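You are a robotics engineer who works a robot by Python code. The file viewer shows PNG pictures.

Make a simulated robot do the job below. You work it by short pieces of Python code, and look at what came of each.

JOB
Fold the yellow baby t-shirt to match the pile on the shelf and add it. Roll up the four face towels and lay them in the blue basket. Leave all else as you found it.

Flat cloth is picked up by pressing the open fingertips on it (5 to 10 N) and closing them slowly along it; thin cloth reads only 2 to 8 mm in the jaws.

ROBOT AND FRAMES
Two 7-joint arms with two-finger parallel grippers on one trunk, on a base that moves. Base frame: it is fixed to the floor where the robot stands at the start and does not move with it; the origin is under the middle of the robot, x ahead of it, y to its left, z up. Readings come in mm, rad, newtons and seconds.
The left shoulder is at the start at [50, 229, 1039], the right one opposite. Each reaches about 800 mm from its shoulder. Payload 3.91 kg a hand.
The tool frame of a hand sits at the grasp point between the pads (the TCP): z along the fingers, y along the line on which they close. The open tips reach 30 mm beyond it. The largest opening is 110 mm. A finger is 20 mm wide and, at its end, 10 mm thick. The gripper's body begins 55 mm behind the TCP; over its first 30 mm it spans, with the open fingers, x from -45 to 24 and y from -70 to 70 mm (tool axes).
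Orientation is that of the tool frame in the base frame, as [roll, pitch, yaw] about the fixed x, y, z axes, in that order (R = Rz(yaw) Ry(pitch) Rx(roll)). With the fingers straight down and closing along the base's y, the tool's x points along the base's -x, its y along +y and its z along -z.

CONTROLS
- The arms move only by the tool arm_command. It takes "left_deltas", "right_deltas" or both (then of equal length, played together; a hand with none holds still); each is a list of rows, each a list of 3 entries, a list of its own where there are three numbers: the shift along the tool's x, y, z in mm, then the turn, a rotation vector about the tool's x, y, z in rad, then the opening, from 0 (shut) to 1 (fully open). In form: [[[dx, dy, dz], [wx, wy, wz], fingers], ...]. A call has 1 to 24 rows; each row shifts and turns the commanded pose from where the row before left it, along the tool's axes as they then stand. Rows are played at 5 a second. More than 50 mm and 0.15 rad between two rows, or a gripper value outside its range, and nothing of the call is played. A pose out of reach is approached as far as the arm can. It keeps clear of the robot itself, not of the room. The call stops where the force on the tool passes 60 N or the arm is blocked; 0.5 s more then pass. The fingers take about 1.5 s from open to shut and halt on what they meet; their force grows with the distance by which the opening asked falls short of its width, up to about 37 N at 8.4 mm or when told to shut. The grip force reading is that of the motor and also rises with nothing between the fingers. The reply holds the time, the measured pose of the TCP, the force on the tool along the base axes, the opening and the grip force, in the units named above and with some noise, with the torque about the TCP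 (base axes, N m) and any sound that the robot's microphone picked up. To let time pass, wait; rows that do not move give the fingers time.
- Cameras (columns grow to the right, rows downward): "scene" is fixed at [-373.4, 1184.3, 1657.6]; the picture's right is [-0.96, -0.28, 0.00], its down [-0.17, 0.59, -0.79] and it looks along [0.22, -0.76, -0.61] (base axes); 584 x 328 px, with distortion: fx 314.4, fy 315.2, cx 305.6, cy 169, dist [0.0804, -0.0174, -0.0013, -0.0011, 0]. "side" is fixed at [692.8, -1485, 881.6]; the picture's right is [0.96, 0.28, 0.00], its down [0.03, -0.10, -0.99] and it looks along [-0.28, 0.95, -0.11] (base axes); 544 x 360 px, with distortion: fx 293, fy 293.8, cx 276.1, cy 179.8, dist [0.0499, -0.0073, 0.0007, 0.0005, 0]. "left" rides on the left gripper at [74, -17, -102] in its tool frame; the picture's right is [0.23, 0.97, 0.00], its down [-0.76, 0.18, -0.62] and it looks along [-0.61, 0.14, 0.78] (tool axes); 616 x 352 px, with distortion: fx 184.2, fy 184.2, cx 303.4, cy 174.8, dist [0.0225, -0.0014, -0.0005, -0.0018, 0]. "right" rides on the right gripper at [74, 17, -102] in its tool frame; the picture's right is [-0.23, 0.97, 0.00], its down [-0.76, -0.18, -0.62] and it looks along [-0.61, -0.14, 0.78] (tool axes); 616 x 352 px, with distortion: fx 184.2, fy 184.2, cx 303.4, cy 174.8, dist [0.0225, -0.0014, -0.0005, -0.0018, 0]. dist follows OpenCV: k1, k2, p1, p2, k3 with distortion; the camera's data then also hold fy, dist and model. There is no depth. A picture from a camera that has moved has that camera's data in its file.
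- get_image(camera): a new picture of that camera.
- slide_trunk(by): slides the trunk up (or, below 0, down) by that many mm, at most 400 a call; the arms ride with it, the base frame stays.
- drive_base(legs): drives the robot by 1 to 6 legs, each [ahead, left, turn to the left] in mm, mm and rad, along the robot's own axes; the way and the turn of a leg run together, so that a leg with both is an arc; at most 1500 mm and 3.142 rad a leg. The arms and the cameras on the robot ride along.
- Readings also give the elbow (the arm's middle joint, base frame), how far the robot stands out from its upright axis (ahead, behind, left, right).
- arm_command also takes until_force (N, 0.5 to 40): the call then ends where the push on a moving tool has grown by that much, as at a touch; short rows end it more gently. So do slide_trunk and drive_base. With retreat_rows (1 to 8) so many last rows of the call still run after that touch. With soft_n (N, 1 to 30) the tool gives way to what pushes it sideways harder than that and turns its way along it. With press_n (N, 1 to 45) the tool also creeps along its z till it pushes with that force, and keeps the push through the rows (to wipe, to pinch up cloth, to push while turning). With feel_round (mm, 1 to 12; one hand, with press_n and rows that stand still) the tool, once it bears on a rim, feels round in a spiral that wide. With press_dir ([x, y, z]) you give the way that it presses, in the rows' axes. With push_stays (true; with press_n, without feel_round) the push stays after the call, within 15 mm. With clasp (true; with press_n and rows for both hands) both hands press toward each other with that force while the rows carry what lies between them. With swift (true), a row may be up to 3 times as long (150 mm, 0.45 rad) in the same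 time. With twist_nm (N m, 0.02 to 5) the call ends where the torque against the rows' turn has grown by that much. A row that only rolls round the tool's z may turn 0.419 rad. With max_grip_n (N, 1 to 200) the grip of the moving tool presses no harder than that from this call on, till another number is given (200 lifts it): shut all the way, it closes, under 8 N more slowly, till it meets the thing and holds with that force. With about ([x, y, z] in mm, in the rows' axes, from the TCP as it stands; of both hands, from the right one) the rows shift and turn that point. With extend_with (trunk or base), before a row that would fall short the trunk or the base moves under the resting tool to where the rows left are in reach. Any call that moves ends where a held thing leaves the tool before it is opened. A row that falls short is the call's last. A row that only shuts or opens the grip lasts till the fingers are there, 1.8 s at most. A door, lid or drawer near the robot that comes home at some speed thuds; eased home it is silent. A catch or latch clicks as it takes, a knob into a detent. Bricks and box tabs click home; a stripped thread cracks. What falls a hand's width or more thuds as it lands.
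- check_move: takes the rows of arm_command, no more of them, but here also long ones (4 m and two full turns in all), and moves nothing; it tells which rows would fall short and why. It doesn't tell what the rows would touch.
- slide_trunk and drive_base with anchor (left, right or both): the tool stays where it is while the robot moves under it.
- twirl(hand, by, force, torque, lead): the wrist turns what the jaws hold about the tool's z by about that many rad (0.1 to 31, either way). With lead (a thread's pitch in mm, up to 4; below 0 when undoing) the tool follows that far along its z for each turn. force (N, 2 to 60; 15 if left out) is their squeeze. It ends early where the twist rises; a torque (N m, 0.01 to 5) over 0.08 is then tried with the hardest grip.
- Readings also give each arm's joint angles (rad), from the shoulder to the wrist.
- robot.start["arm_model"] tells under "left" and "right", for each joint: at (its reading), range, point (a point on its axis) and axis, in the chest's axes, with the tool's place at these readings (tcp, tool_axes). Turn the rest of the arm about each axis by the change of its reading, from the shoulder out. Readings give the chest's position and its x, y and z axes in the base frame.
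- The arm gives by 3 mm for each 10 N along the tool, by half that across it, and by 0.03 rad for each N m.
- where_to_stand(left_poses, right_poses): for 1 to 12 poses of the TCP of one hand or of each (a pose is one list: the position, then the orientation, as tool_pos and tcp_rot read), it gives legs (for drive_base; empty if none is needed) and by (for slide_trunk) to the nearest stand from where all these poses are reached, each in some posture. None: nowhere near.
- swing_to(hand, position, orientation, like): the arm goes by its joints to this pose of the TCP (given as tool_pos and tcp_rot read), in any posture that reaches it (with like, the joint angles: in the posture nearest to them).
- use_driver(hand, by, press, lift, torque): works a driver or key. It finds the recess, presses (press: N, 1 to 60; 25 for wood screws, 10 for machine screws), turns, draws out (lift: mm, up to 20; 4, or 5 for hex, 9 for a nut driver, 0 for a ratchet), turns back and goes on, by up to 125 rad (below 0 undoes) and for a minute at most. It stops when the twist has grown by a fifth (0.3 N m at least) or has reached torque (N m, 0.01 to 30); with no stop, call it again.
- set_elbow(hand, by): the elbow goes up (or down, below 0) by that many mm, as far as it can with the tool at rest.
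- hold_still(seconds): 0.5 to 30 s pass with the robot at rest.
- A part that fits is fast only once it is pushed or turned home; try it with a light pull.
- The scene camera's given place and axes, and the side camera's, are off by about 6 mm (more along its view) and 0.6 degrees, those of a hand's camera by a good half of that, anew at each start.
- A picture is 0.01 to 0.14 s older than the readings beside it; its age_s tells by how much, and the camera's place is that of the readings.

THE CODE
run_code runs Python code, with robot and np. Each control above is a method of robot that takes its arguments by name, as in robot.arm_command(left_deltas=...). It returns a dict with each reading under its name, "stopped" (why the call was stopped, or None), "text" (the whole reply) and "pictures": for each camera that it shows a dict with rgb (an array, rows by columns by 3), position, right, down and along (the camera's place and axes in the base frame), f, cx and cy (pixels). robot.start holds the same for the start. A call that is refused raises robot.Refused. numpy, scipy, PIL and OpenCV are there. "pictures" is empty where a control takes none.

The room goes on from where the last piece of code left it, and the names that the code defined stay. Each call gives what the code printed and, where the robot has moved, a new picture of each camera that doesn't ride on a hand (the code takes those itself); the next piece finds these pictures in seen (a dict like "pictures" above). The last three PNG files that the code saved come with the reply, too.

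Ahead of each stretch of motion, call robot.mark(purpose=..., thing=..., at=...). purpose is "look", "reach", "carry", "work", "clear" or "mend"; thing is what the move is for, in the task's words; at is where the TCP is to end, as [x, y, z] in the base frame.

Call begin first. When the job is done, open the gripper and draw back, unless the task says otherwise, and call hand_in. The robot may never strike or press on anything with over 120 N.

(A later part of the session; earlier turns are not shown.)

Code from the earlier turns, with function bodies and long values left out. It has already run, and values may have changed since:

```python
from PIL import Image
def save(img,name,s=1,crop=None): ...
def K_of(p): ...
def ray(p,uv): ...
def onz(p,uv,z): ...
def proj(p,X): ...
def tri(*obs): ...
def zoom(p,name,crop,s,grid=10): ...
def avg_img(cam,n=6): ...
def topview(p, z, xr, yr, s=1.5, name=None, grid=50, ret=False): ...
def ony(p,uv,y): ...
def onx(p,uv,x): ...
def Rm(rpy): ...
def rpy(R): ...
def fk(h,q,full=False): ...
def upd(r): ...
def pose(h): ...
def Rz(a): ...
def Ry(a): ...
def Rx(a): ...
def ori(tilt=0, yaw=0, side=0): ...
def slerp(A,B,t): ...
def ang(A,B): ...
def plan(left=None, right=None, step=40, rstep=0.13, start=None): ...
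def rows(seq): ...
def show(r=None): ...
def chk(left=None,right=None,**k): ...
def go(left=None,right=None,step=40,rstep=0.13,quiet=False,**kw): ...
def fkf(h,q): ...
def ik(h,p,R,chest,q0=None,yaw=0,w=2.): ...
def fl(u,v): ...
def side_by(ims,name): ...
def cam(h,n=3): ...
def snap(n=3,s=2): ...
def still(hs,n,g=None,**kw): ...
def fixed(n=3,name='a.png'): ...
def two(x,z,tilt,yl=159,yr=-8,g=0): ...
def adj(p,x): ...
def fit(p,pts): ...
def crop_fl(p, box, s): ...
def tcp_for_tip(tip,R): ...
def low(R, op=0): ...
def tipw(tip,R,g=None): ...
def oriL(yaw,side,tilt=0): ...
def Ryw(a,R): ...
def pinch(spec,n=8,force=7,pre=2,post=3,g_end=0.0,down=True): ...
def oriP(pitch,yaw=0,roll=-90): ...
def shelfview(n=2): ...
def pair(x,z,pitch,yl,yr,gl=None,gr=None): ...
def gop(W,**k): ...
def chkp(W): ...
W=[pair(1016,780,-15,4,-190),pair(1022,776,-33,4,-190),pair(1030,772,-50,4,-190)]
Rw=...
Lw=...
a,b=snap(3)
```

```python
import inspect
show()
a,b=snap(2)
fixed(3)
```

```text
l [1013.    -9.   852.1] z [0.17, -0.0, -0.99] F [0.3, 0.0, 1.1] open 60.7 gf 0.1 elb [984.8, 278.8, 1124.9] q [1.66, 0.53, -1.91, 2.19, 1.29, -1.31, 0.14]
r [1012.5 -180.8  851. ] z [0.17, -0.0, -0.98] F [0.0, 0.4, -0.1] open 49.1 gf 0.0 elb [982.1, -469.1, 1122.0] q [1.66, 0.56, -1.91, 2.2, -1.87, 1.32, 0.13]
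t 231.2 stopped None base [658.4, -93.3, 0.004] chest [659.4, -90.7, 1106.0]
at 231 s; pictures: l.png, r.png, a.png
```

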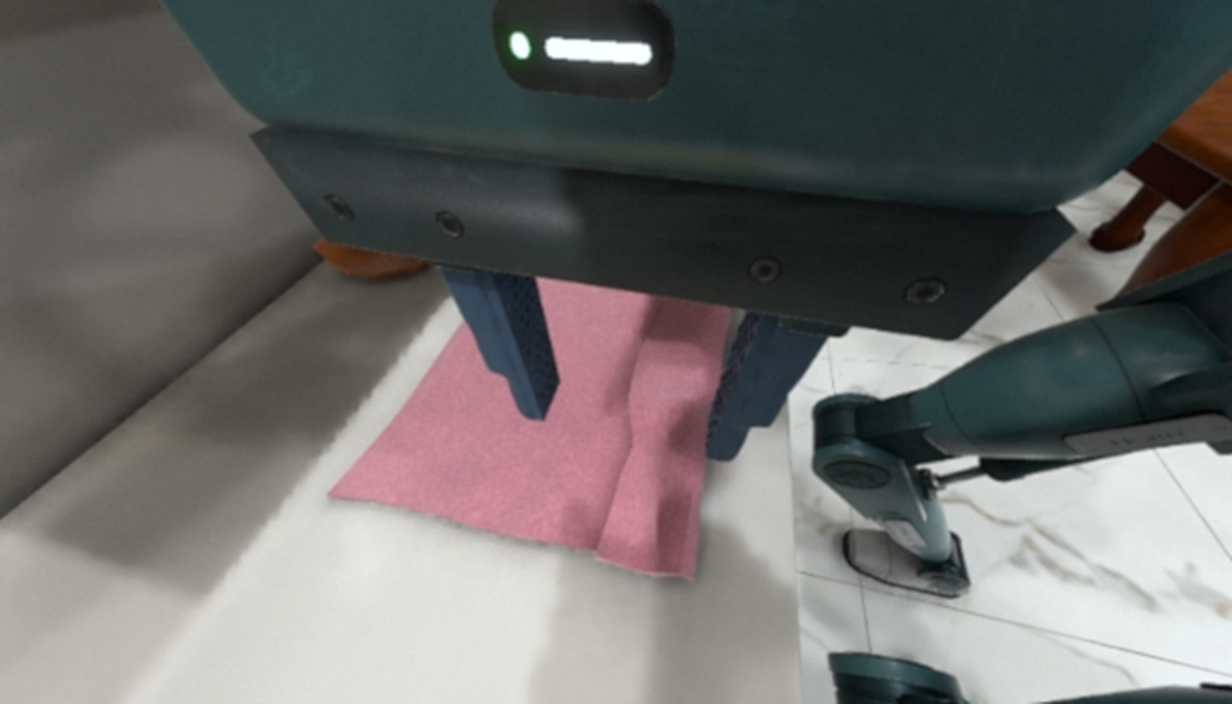

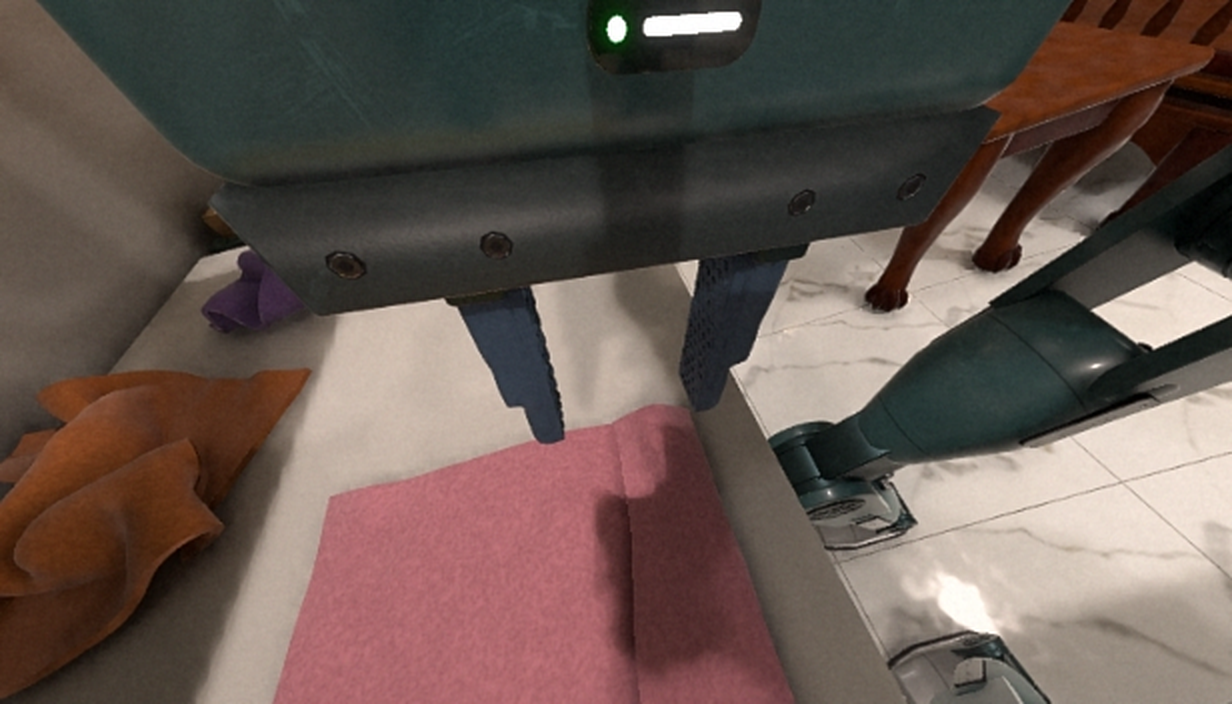

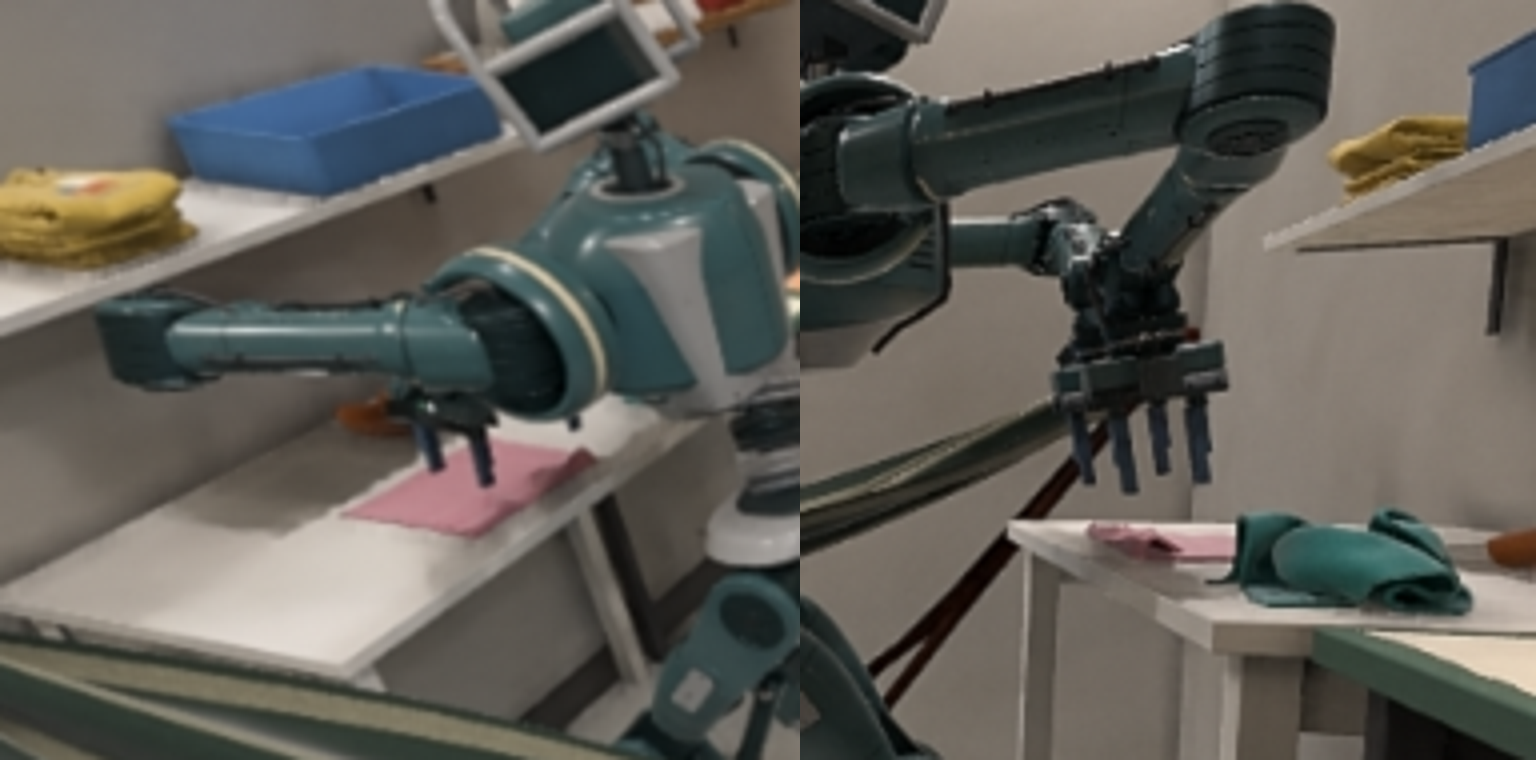

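```python
a,b=snap(4)
t1=topview(a,760,(950,1230),(-130,70),s=3,grid=20)
t2=topview(b,760,(950,1230),(-250,-50),s=3,grid=20)
side_by([t1,t2],'a.png')
D=avg_img('side',6)
Image.fromarray(D['rgb']).crop((450,155,520,195)).resize((1400,800),Image.BICUBIC).save('b.png')
Image.fromarray(a['rgb'][::-1,::-1]).crop((270,200,380,310)).resize((880,880),Image.BICUBIC).save('c.png')
```

```text
at 231 s; pictures: a.png, b.png, c.png
```

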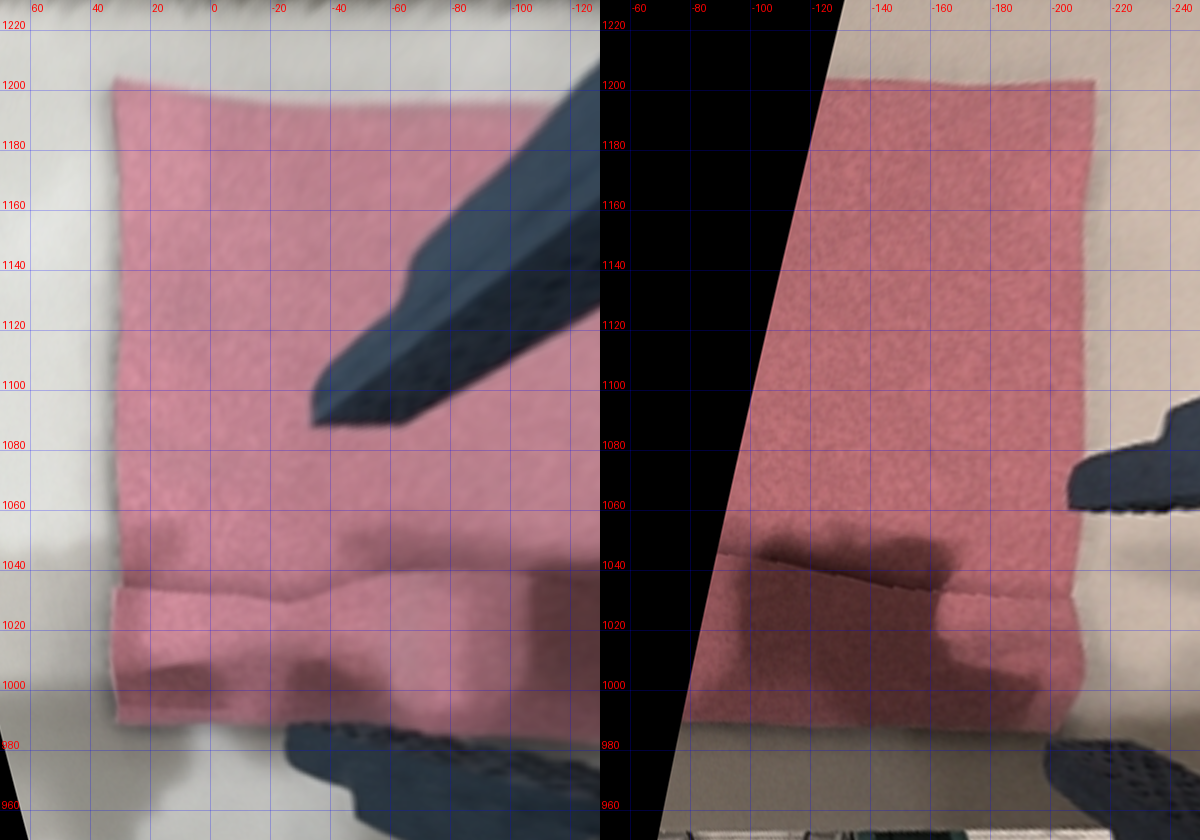

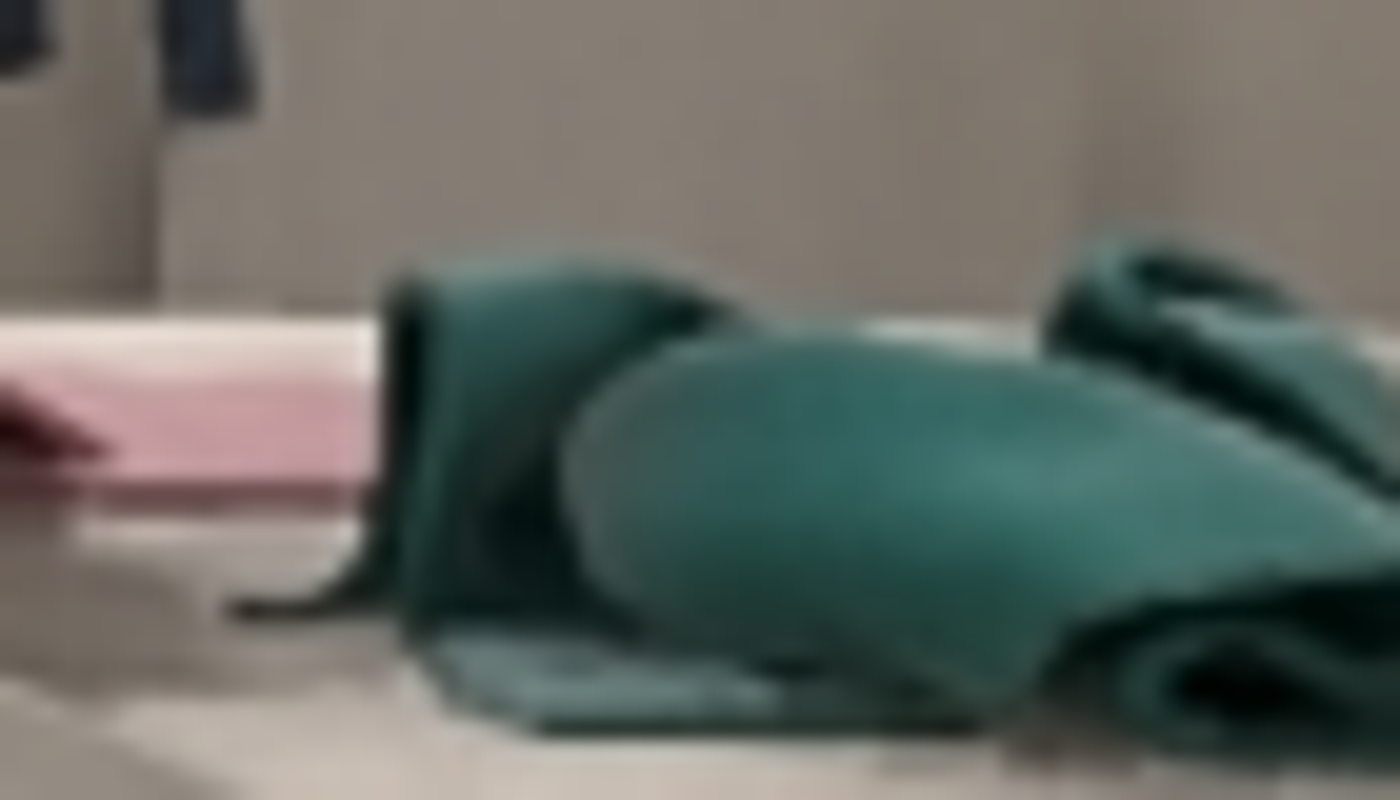

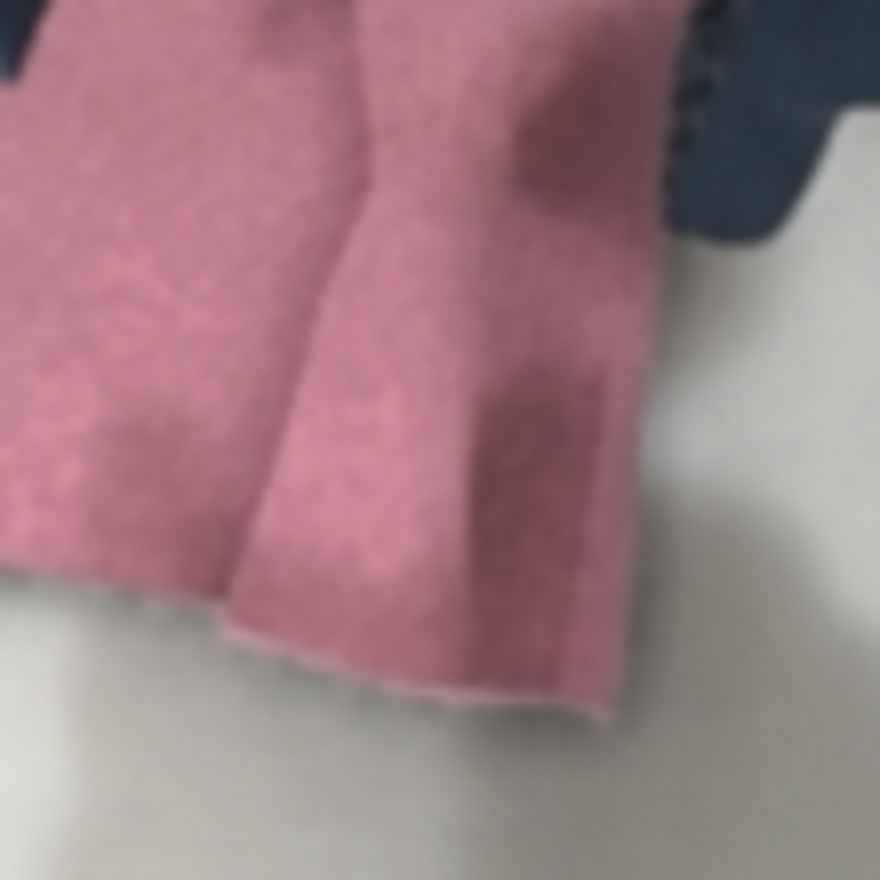

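```python
robot.mark(purpose='work',thing='pink face towel: roll up',at=[995,-5,789])
yl,yr=-6,-176
gop([pair(1012,790,0,yl,yr,0.6,0.6),pair(1012,759.5,0,yl,yr,0.6,0.6)],step=[40,16])
r=gop([pair(998,759.5,0,yl,yr,0.2,0.2)],step=3)
a,b=snap(2)
def sideprof(name=None,n=4,box=(420,140,490,190),s=14):
    D=avg_img('side',n);im=Image.fromarray(D['rgb']).crop(box).resize(((box[2]-box[0])*s,(box[3]-box[1])*s),Image.BICUBIC)
    if name: im.save(name)
    return im
sideprof('a.png')
```

```text
left rows 4 err [0.4 1.2 0.3] ang 0.005
right rows 4 err [0.3 0.8 0.1] ang 0.003
l [1012.4   -4.8  789.8] z [-0.0, 0.0, -1.0] F [0.4, 0.4, 0.6] open 66.7 gf 0.0 elb [987.9, 273.0, 1088.9] q [1.52, 0.51, -1.97, 2.01, 1.35, -1.22, -0.02]
r [1012.3 -175.2  789.6] z [0.0, 0.0, -1.0] F [0.0, 0.3, 0.3] open 66.0 gf 0.1 elb [988.2, -455.9, 1084.9] q [1.51, 0.52, -1.95, 2.01, -1.81, 1.23, -0.02]
t 232.7 stopped None base [658.3, -93.3, 0.004] chest [659.2, -90.7, 1110.3]
left rows 5 err [-0.3 -0.3 -0.5] ang 0.004
right rows 5 err [-0.6 -1.4  0.2] ang 0.003
l [997.7  -6.3 789. ] z [0.0, -0.0, -1.0] F [0.5, 0.0, 0.8] open 21.1 gf 0.5 elb [987.0, 274.9, 1087.0] q [1.52, 0.51, -1.97, 2.06, 1.31, -1.22, 0.03]
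r [ 997.4 -177.4  789.7] z [0.0, 0.0, -1.0] F [0.3, 0.5, -0.1] open 20.7 gf 0.0 elb [986.1, -459.0, 1084.1] q [1.5, 0.53, -1.96, 2.07, -1.84, 1.23, 0.03]
t 234.2 stopped None base [658.4, -93.3, 0.004] chest [659.1, -90.7, 1110.3]
at 234 s; pictures: scene, side, l.png, r.png, a.png
```

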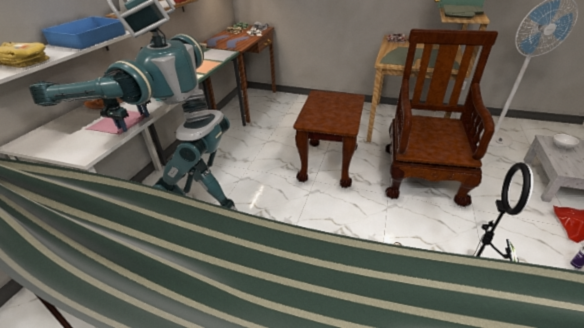

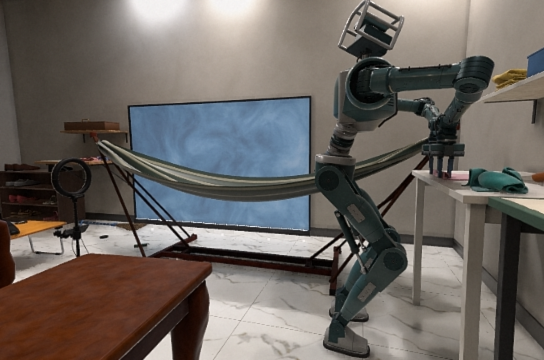

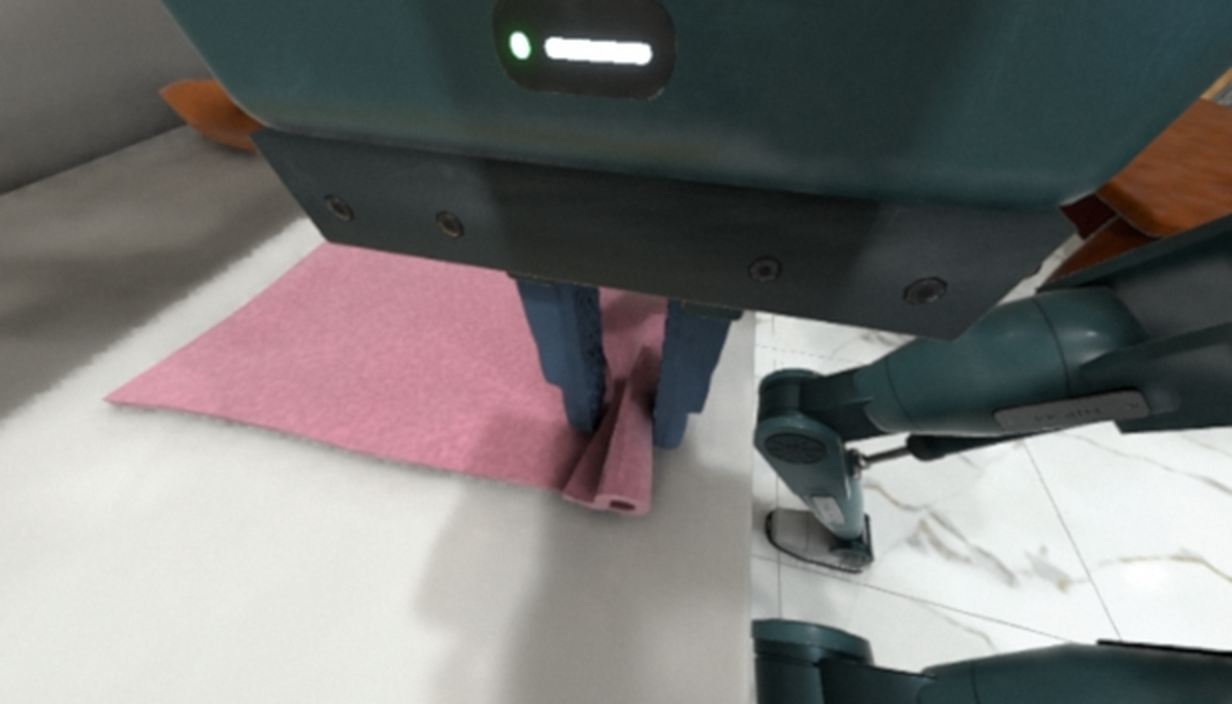

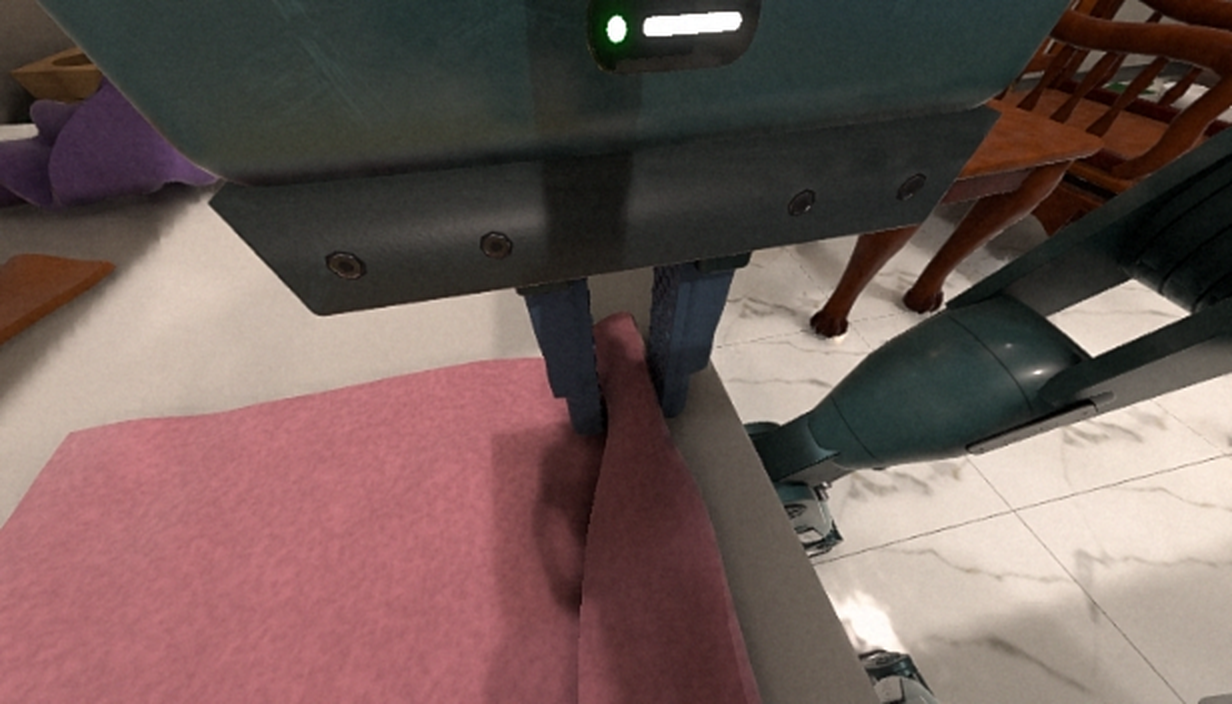

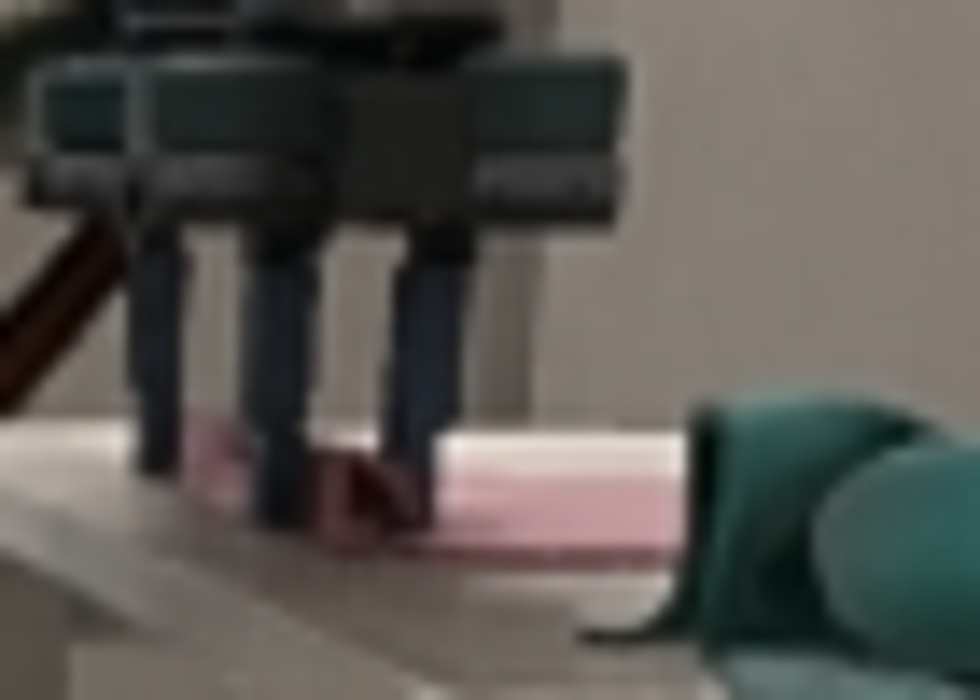

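```python
a,b=snap(5)
side_by([crop_fl(a,(520,300,740,560),7),crop_fl(b,(520,280,740,540),7)],'a.png')
t1=topview(a,762,(960,1100),(-130,70),s=3,grid=20)
t2=topview(b,762,(960,1100),(-250,-50),s=3,grid=20)
side_by([t1,t2],'b.png')
```

```text
at 234 s; pictures: r.png, a.png, b.png
```

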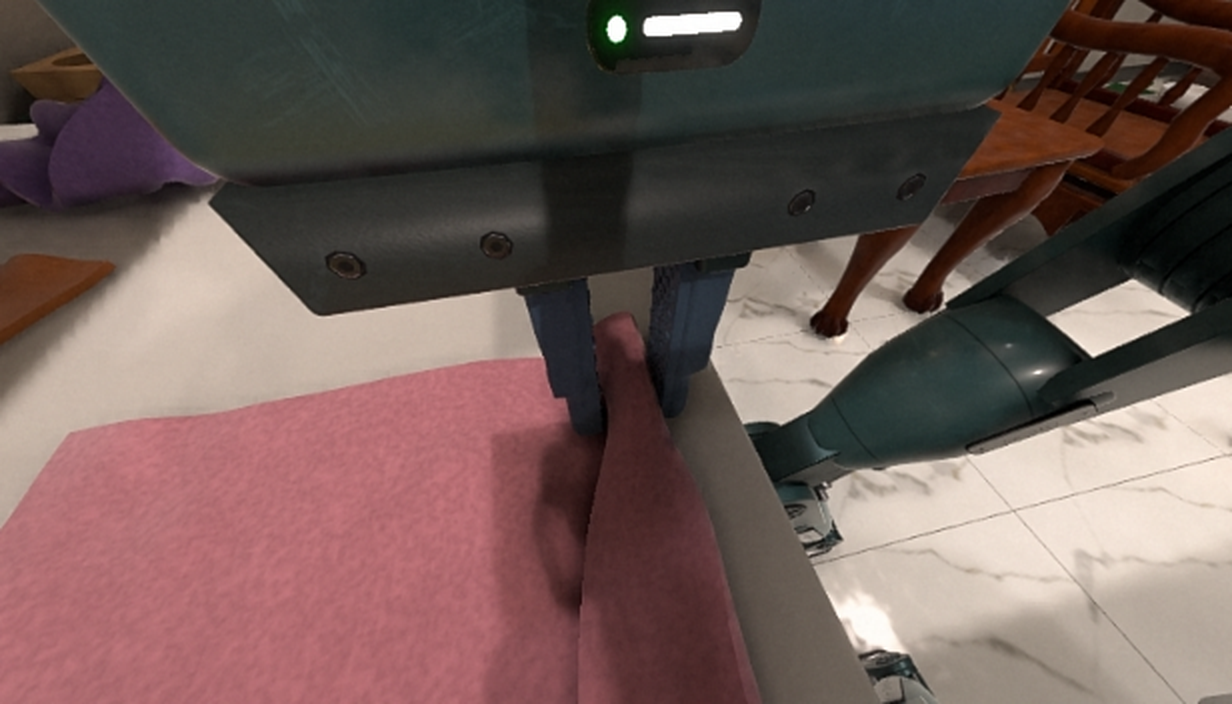

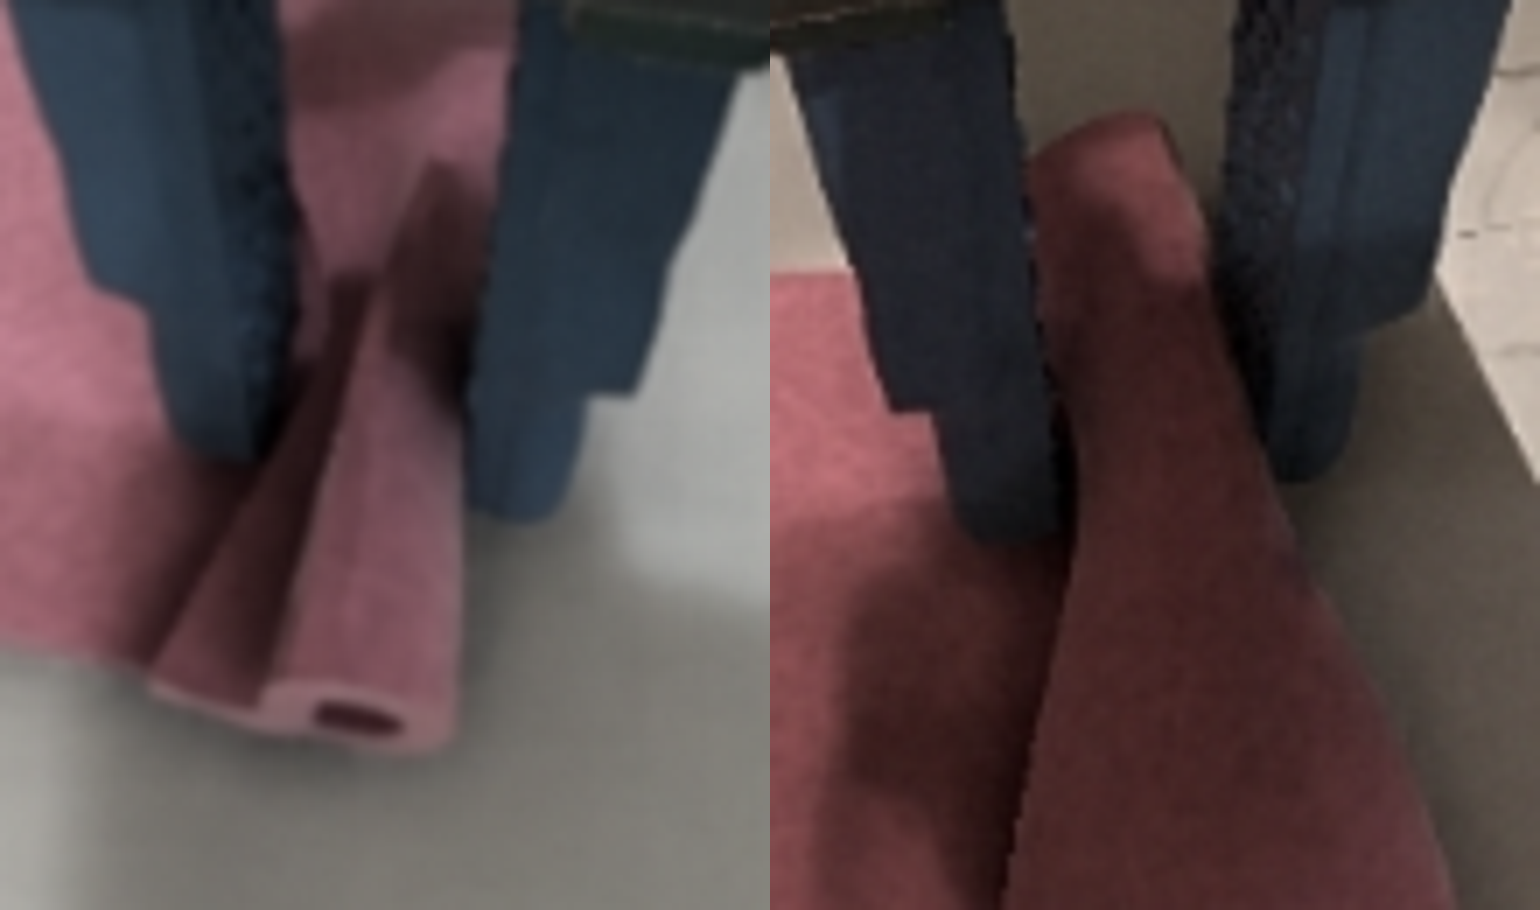

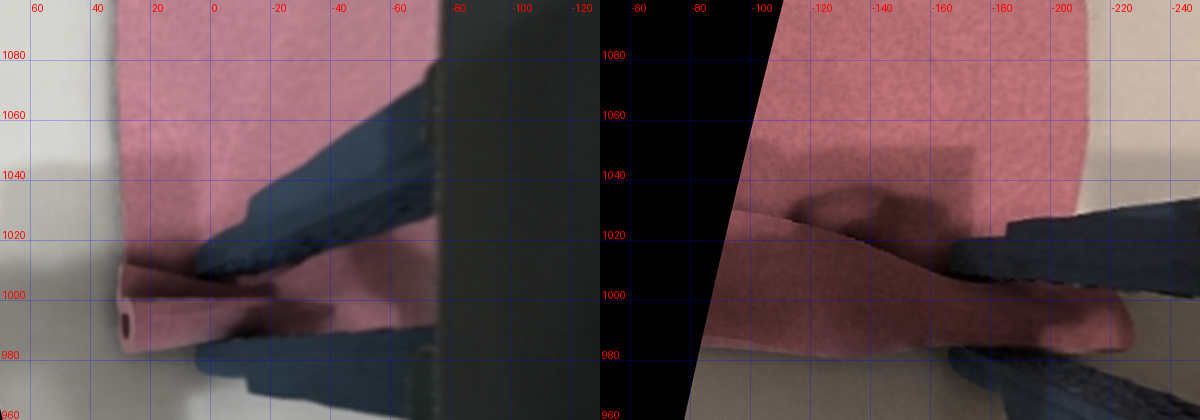

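```python
gop([pair(1002,760,0,yl,yr,0.0,0.0)],step=2,quiet=True)
r=still(['left','right'],2);show()
W=[pair(1007,764,-17,yl,yr),pair(1015,768,-34,yl,yr),pair(1024,771,-50,yl,yr)]
gop(W,rstep=0.11)
a,b=snap(3)
sideprof('a.png')
```

```text
l [1001.7   -6.1  790.1] z [0.0, 0.0, -1.0] F [0.6, 0.4, 2.4] open 5.1 gf 36.3 elb [988.1, 272.7, 1087.9] q [1.52, 0.51, -1.97, 2.05, 1.32, -1.23, 0.02]
r [1002.  -175.4  789.8] z [0.0, 0.0, -1.0] F [0.2, 0.5, 0.3] open 6.6 gf 5.4 elb [986.8, -457.1, 1084.1] q [1.5, 0.52, -1.95, 2.05, -1.83, 1.23, 0.01]
t 235.9 stopped None base [658.4, -93.3, 0.004] chest [659.1, -90.7, 1110.3]
left rows 9 err [-0.1 -0.7  0.2] ang 0.008
right rows 9 err [-0.2  0.8  0.2] ang 0.005
l [1046.9   -6.7  790.5] z [-0.76, -0.0, -0.65] F [0.3, -0.2, 0.8] open 4.8 gf 37.1 elb [1002.1, 197.0, 1028.0] q [1.31, 0.25, -1.81, 1.1, 2.13, -1.77, -0.75]
r [1046.8 -175.2  790.5] z [-0.77, 0.0, -0.64] F [-0.1, -0.4, 0.0] open 6.6 gf 5.3 elb [1003.2, -378.9, 1026.0] q [1.3, 0.26, -1.8, 1.09, -1.01, 1.78, -0.74]
t 238.3 stopped None base [658.3, -93.3, 0.004] chest [659.2, -90.8, 1110.9]
at 238 s; pictures: scene, side, l.png, r.png, a.png
```

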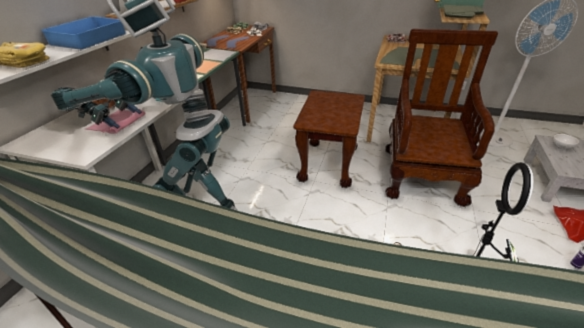

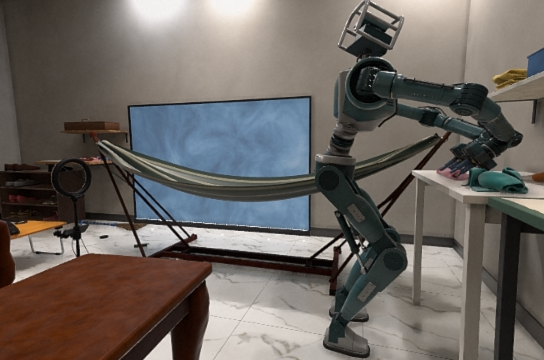

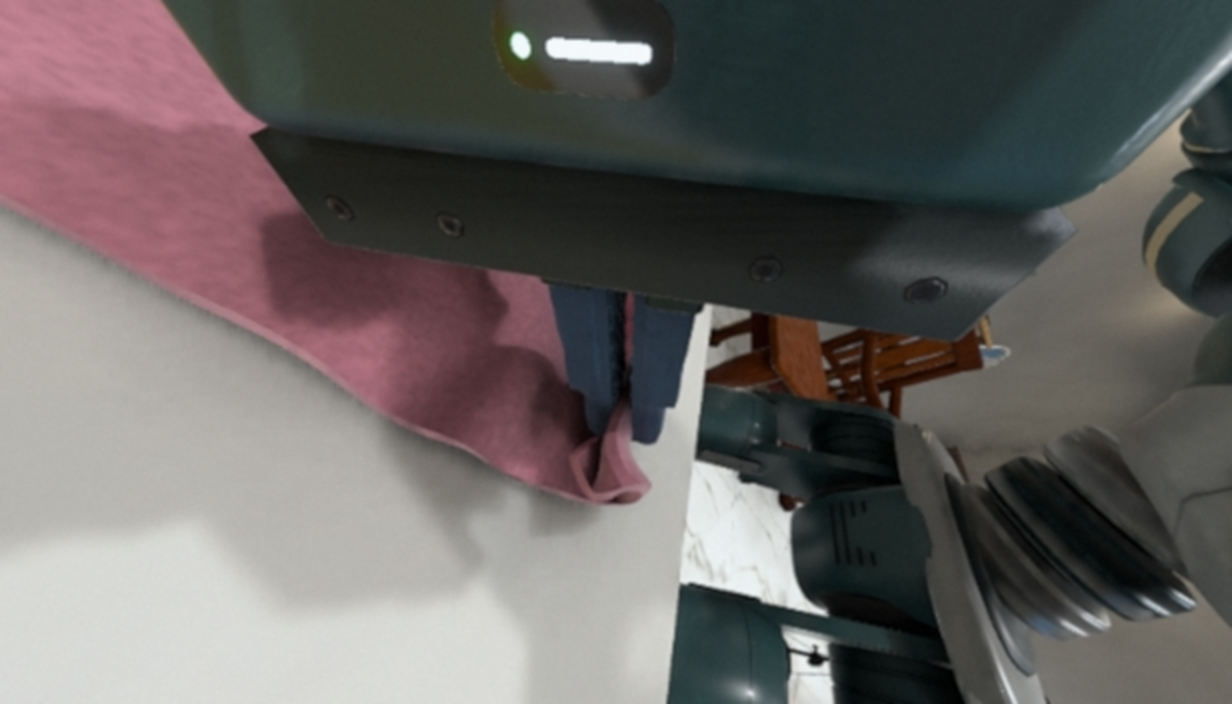

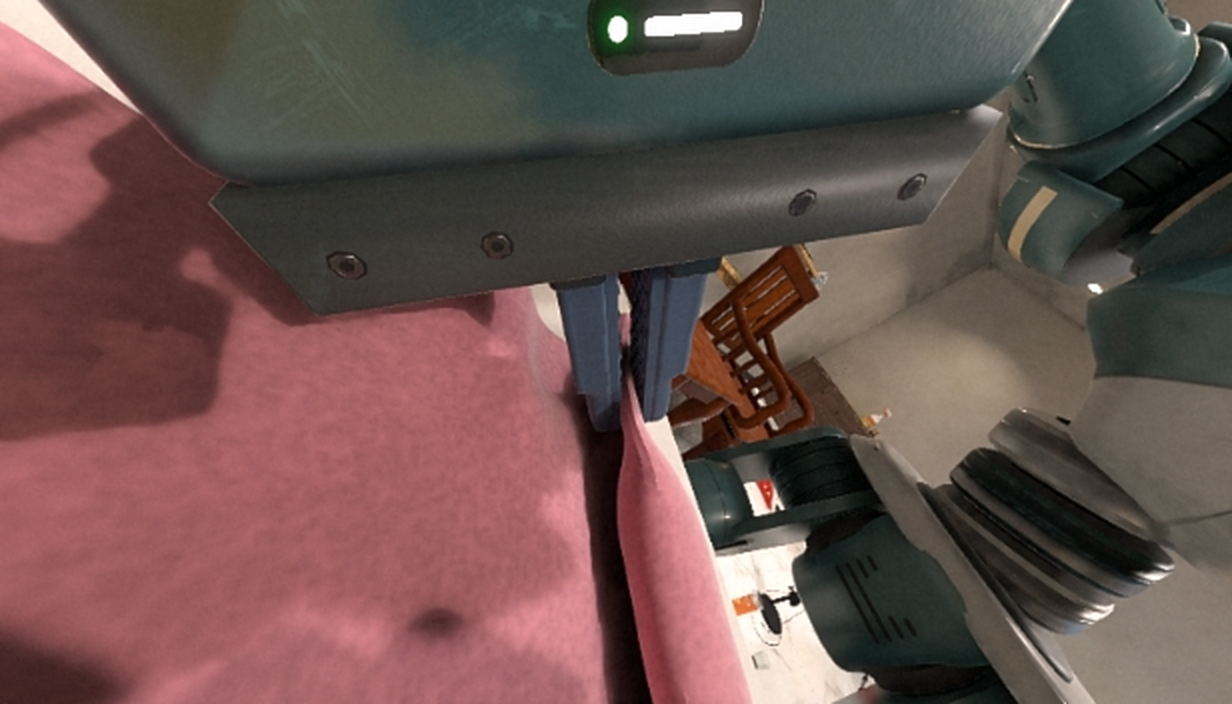

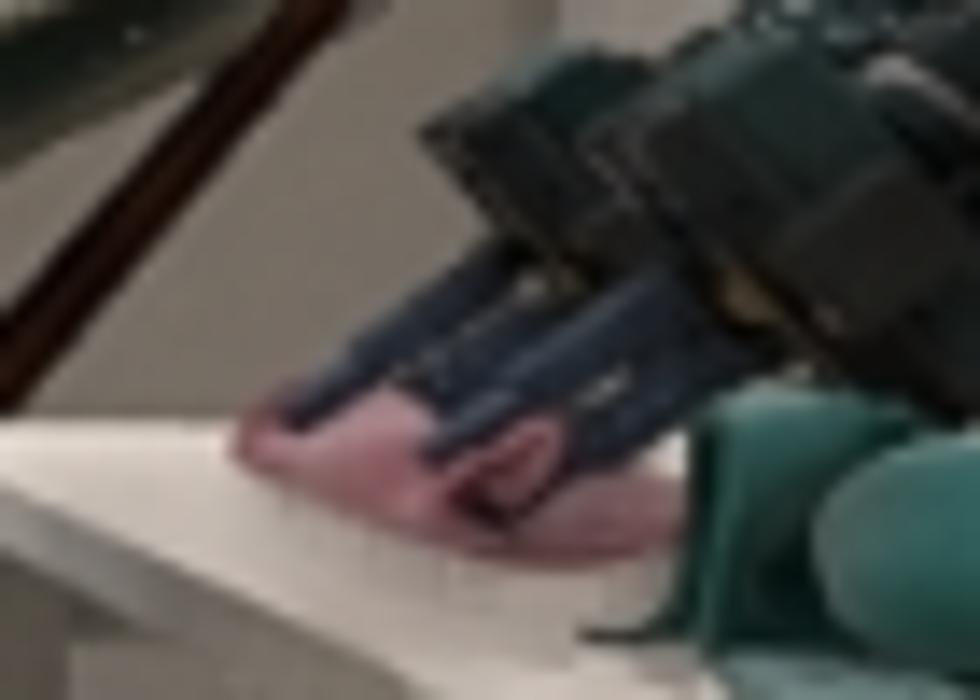

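```python
a,b=snap(5)
side_by([crop_fl(a,(520,320,720,540),8),crop_fl(b,(520,280,780,700),4.2)],'a.png')
S=avg_img('scene',6)
Image.fromarray(S['rgb']).crop((75,90,165,150)).resize((1260,840),Image.BICUBIC).save('b.png')
```

```text
at 238 s; pictures: r.png, a.png, b.png
```

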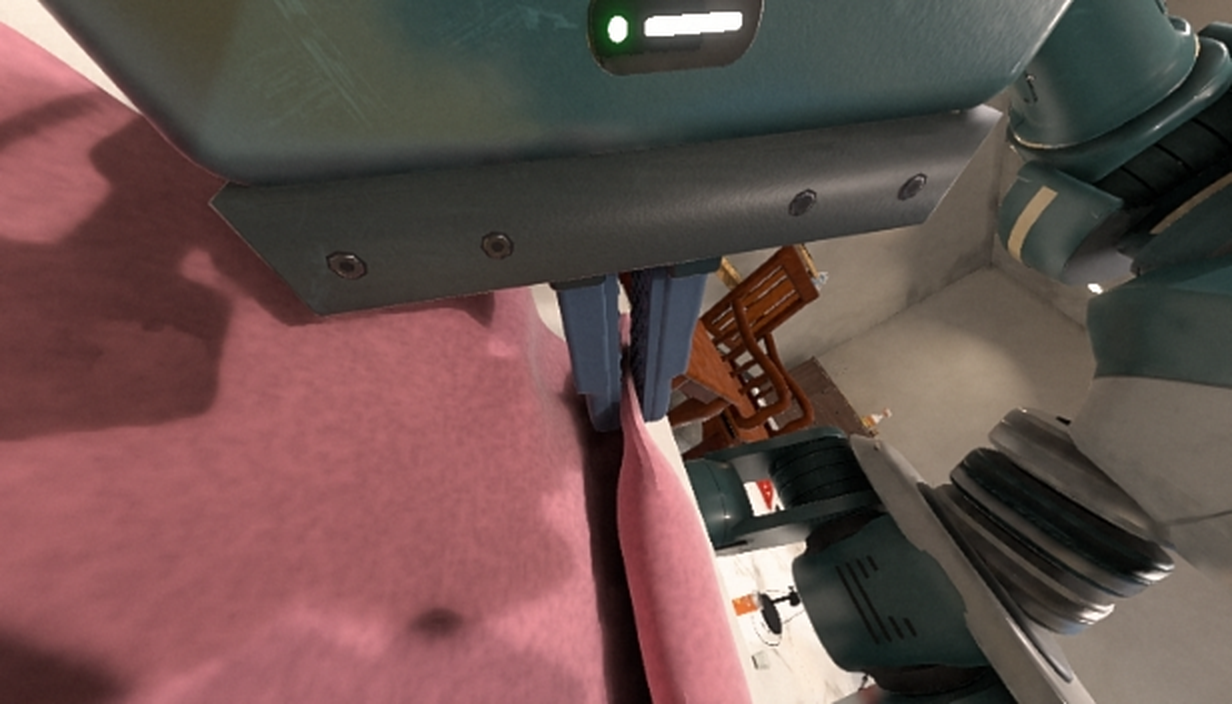

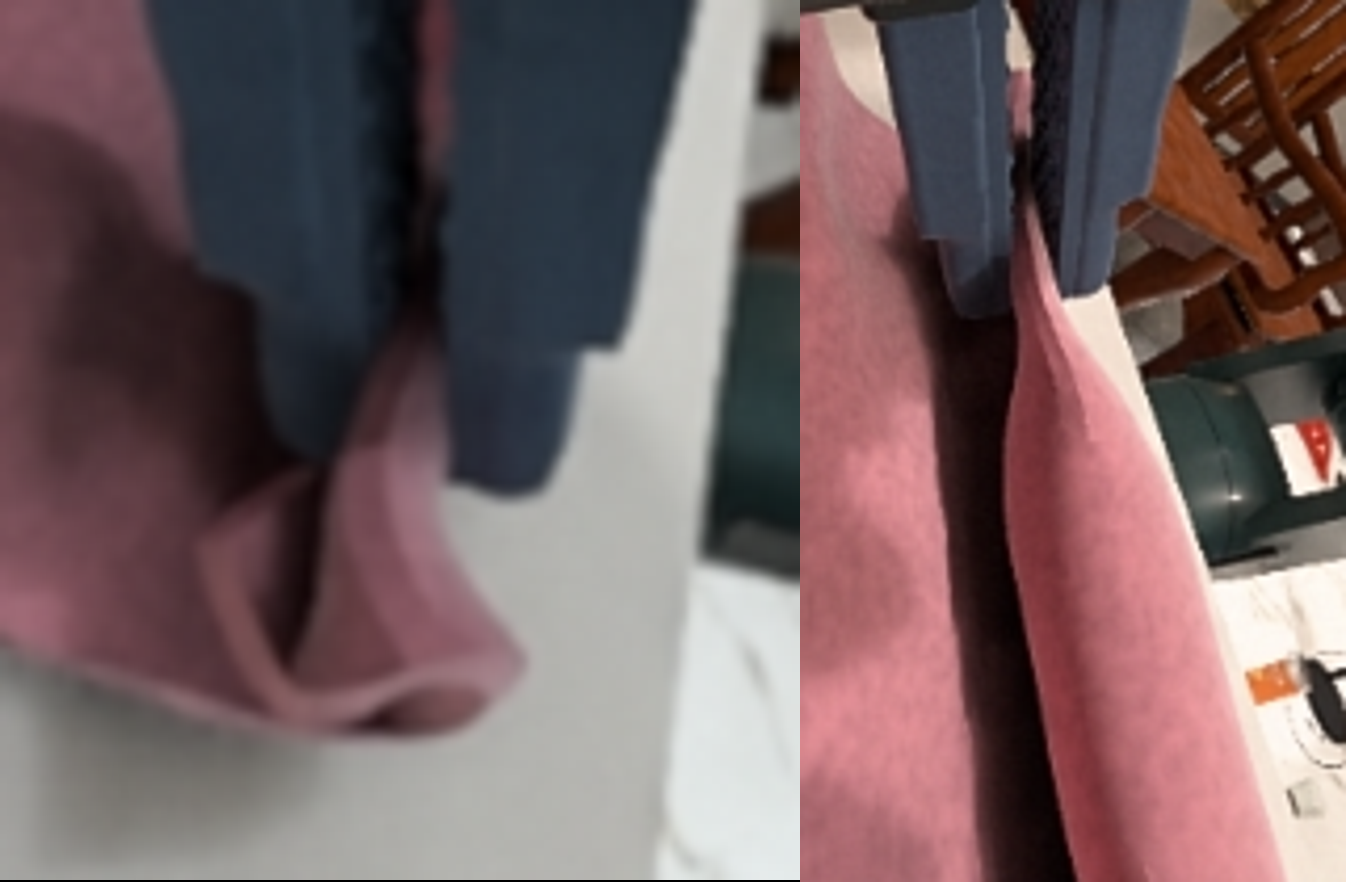

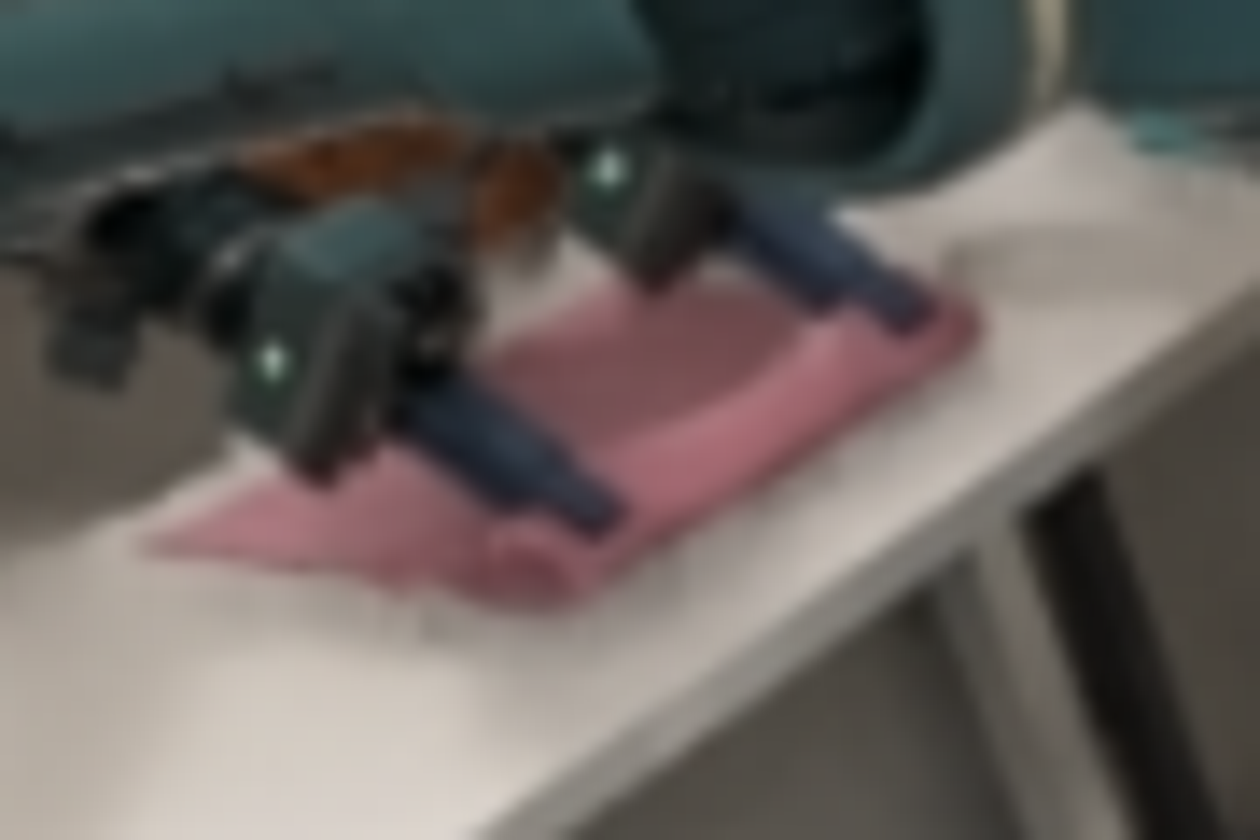

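```python
def farw(x,z,p,g,yl_=None,yr_=None):
    # x,z: inner tip edge of the far finger; g in mm
    c=np.array([np.cos(np.radians(p)),np.sin(np.radians(p))]);t=np.array([x,z])-g/2*c
    return pair(t[0],t[1],p,yl if yl_ is None else yl_,yr if yr_ is None else yr_,g/110,g/110)
def zf(p,clear=2.5): return 758+clear+(10*abs(np.sin(np.radians(p))) if p<0 else 0)
W=[farw(1032,zf(-50),-50,16),farw(1046,zf(-48),-48,30),farw(1060,zf(-40),-40,48),farw(1064,zf(-25)+2,-25,70)]
gop(W,step=8,rstep=0.09)
a,b=snap(3)
sideprof('a.png')
```

```text
left rows 8 err [ 0.1  0.5 -0.6] ang 0.009
right rows 8 err [ 0.5 -0.2 -0.2] ang 0.006
l [1045.1   -5.5  808.1] z [-0.42, 0.0, -0.91] F [-0.1, 0.5, 0.5] open 70.2 gf 0.1 elb [997.0, 248.1, 1076.0] q [1.47, 0.42, -1.85, 1.57, 1.88, -1.45, -0.48]
r [1045.5 -176.2  808.5] z [-0.42, -0.01, -0.91] F [0.4, -0.5, 0.1] open 70.2 gf 0.1 elb [998.0, -430.0, 1076.1] q [1.47, 0.43, -1.85, 1.58, -1.27, 1.44, -0.48]
t 240.4 stopped None base [658.4, -93.3, 0.004] chest [659.4, -90.8, 1110.4]
at 241 s; pictures: scene, side, l.png, r.png, a.png
```

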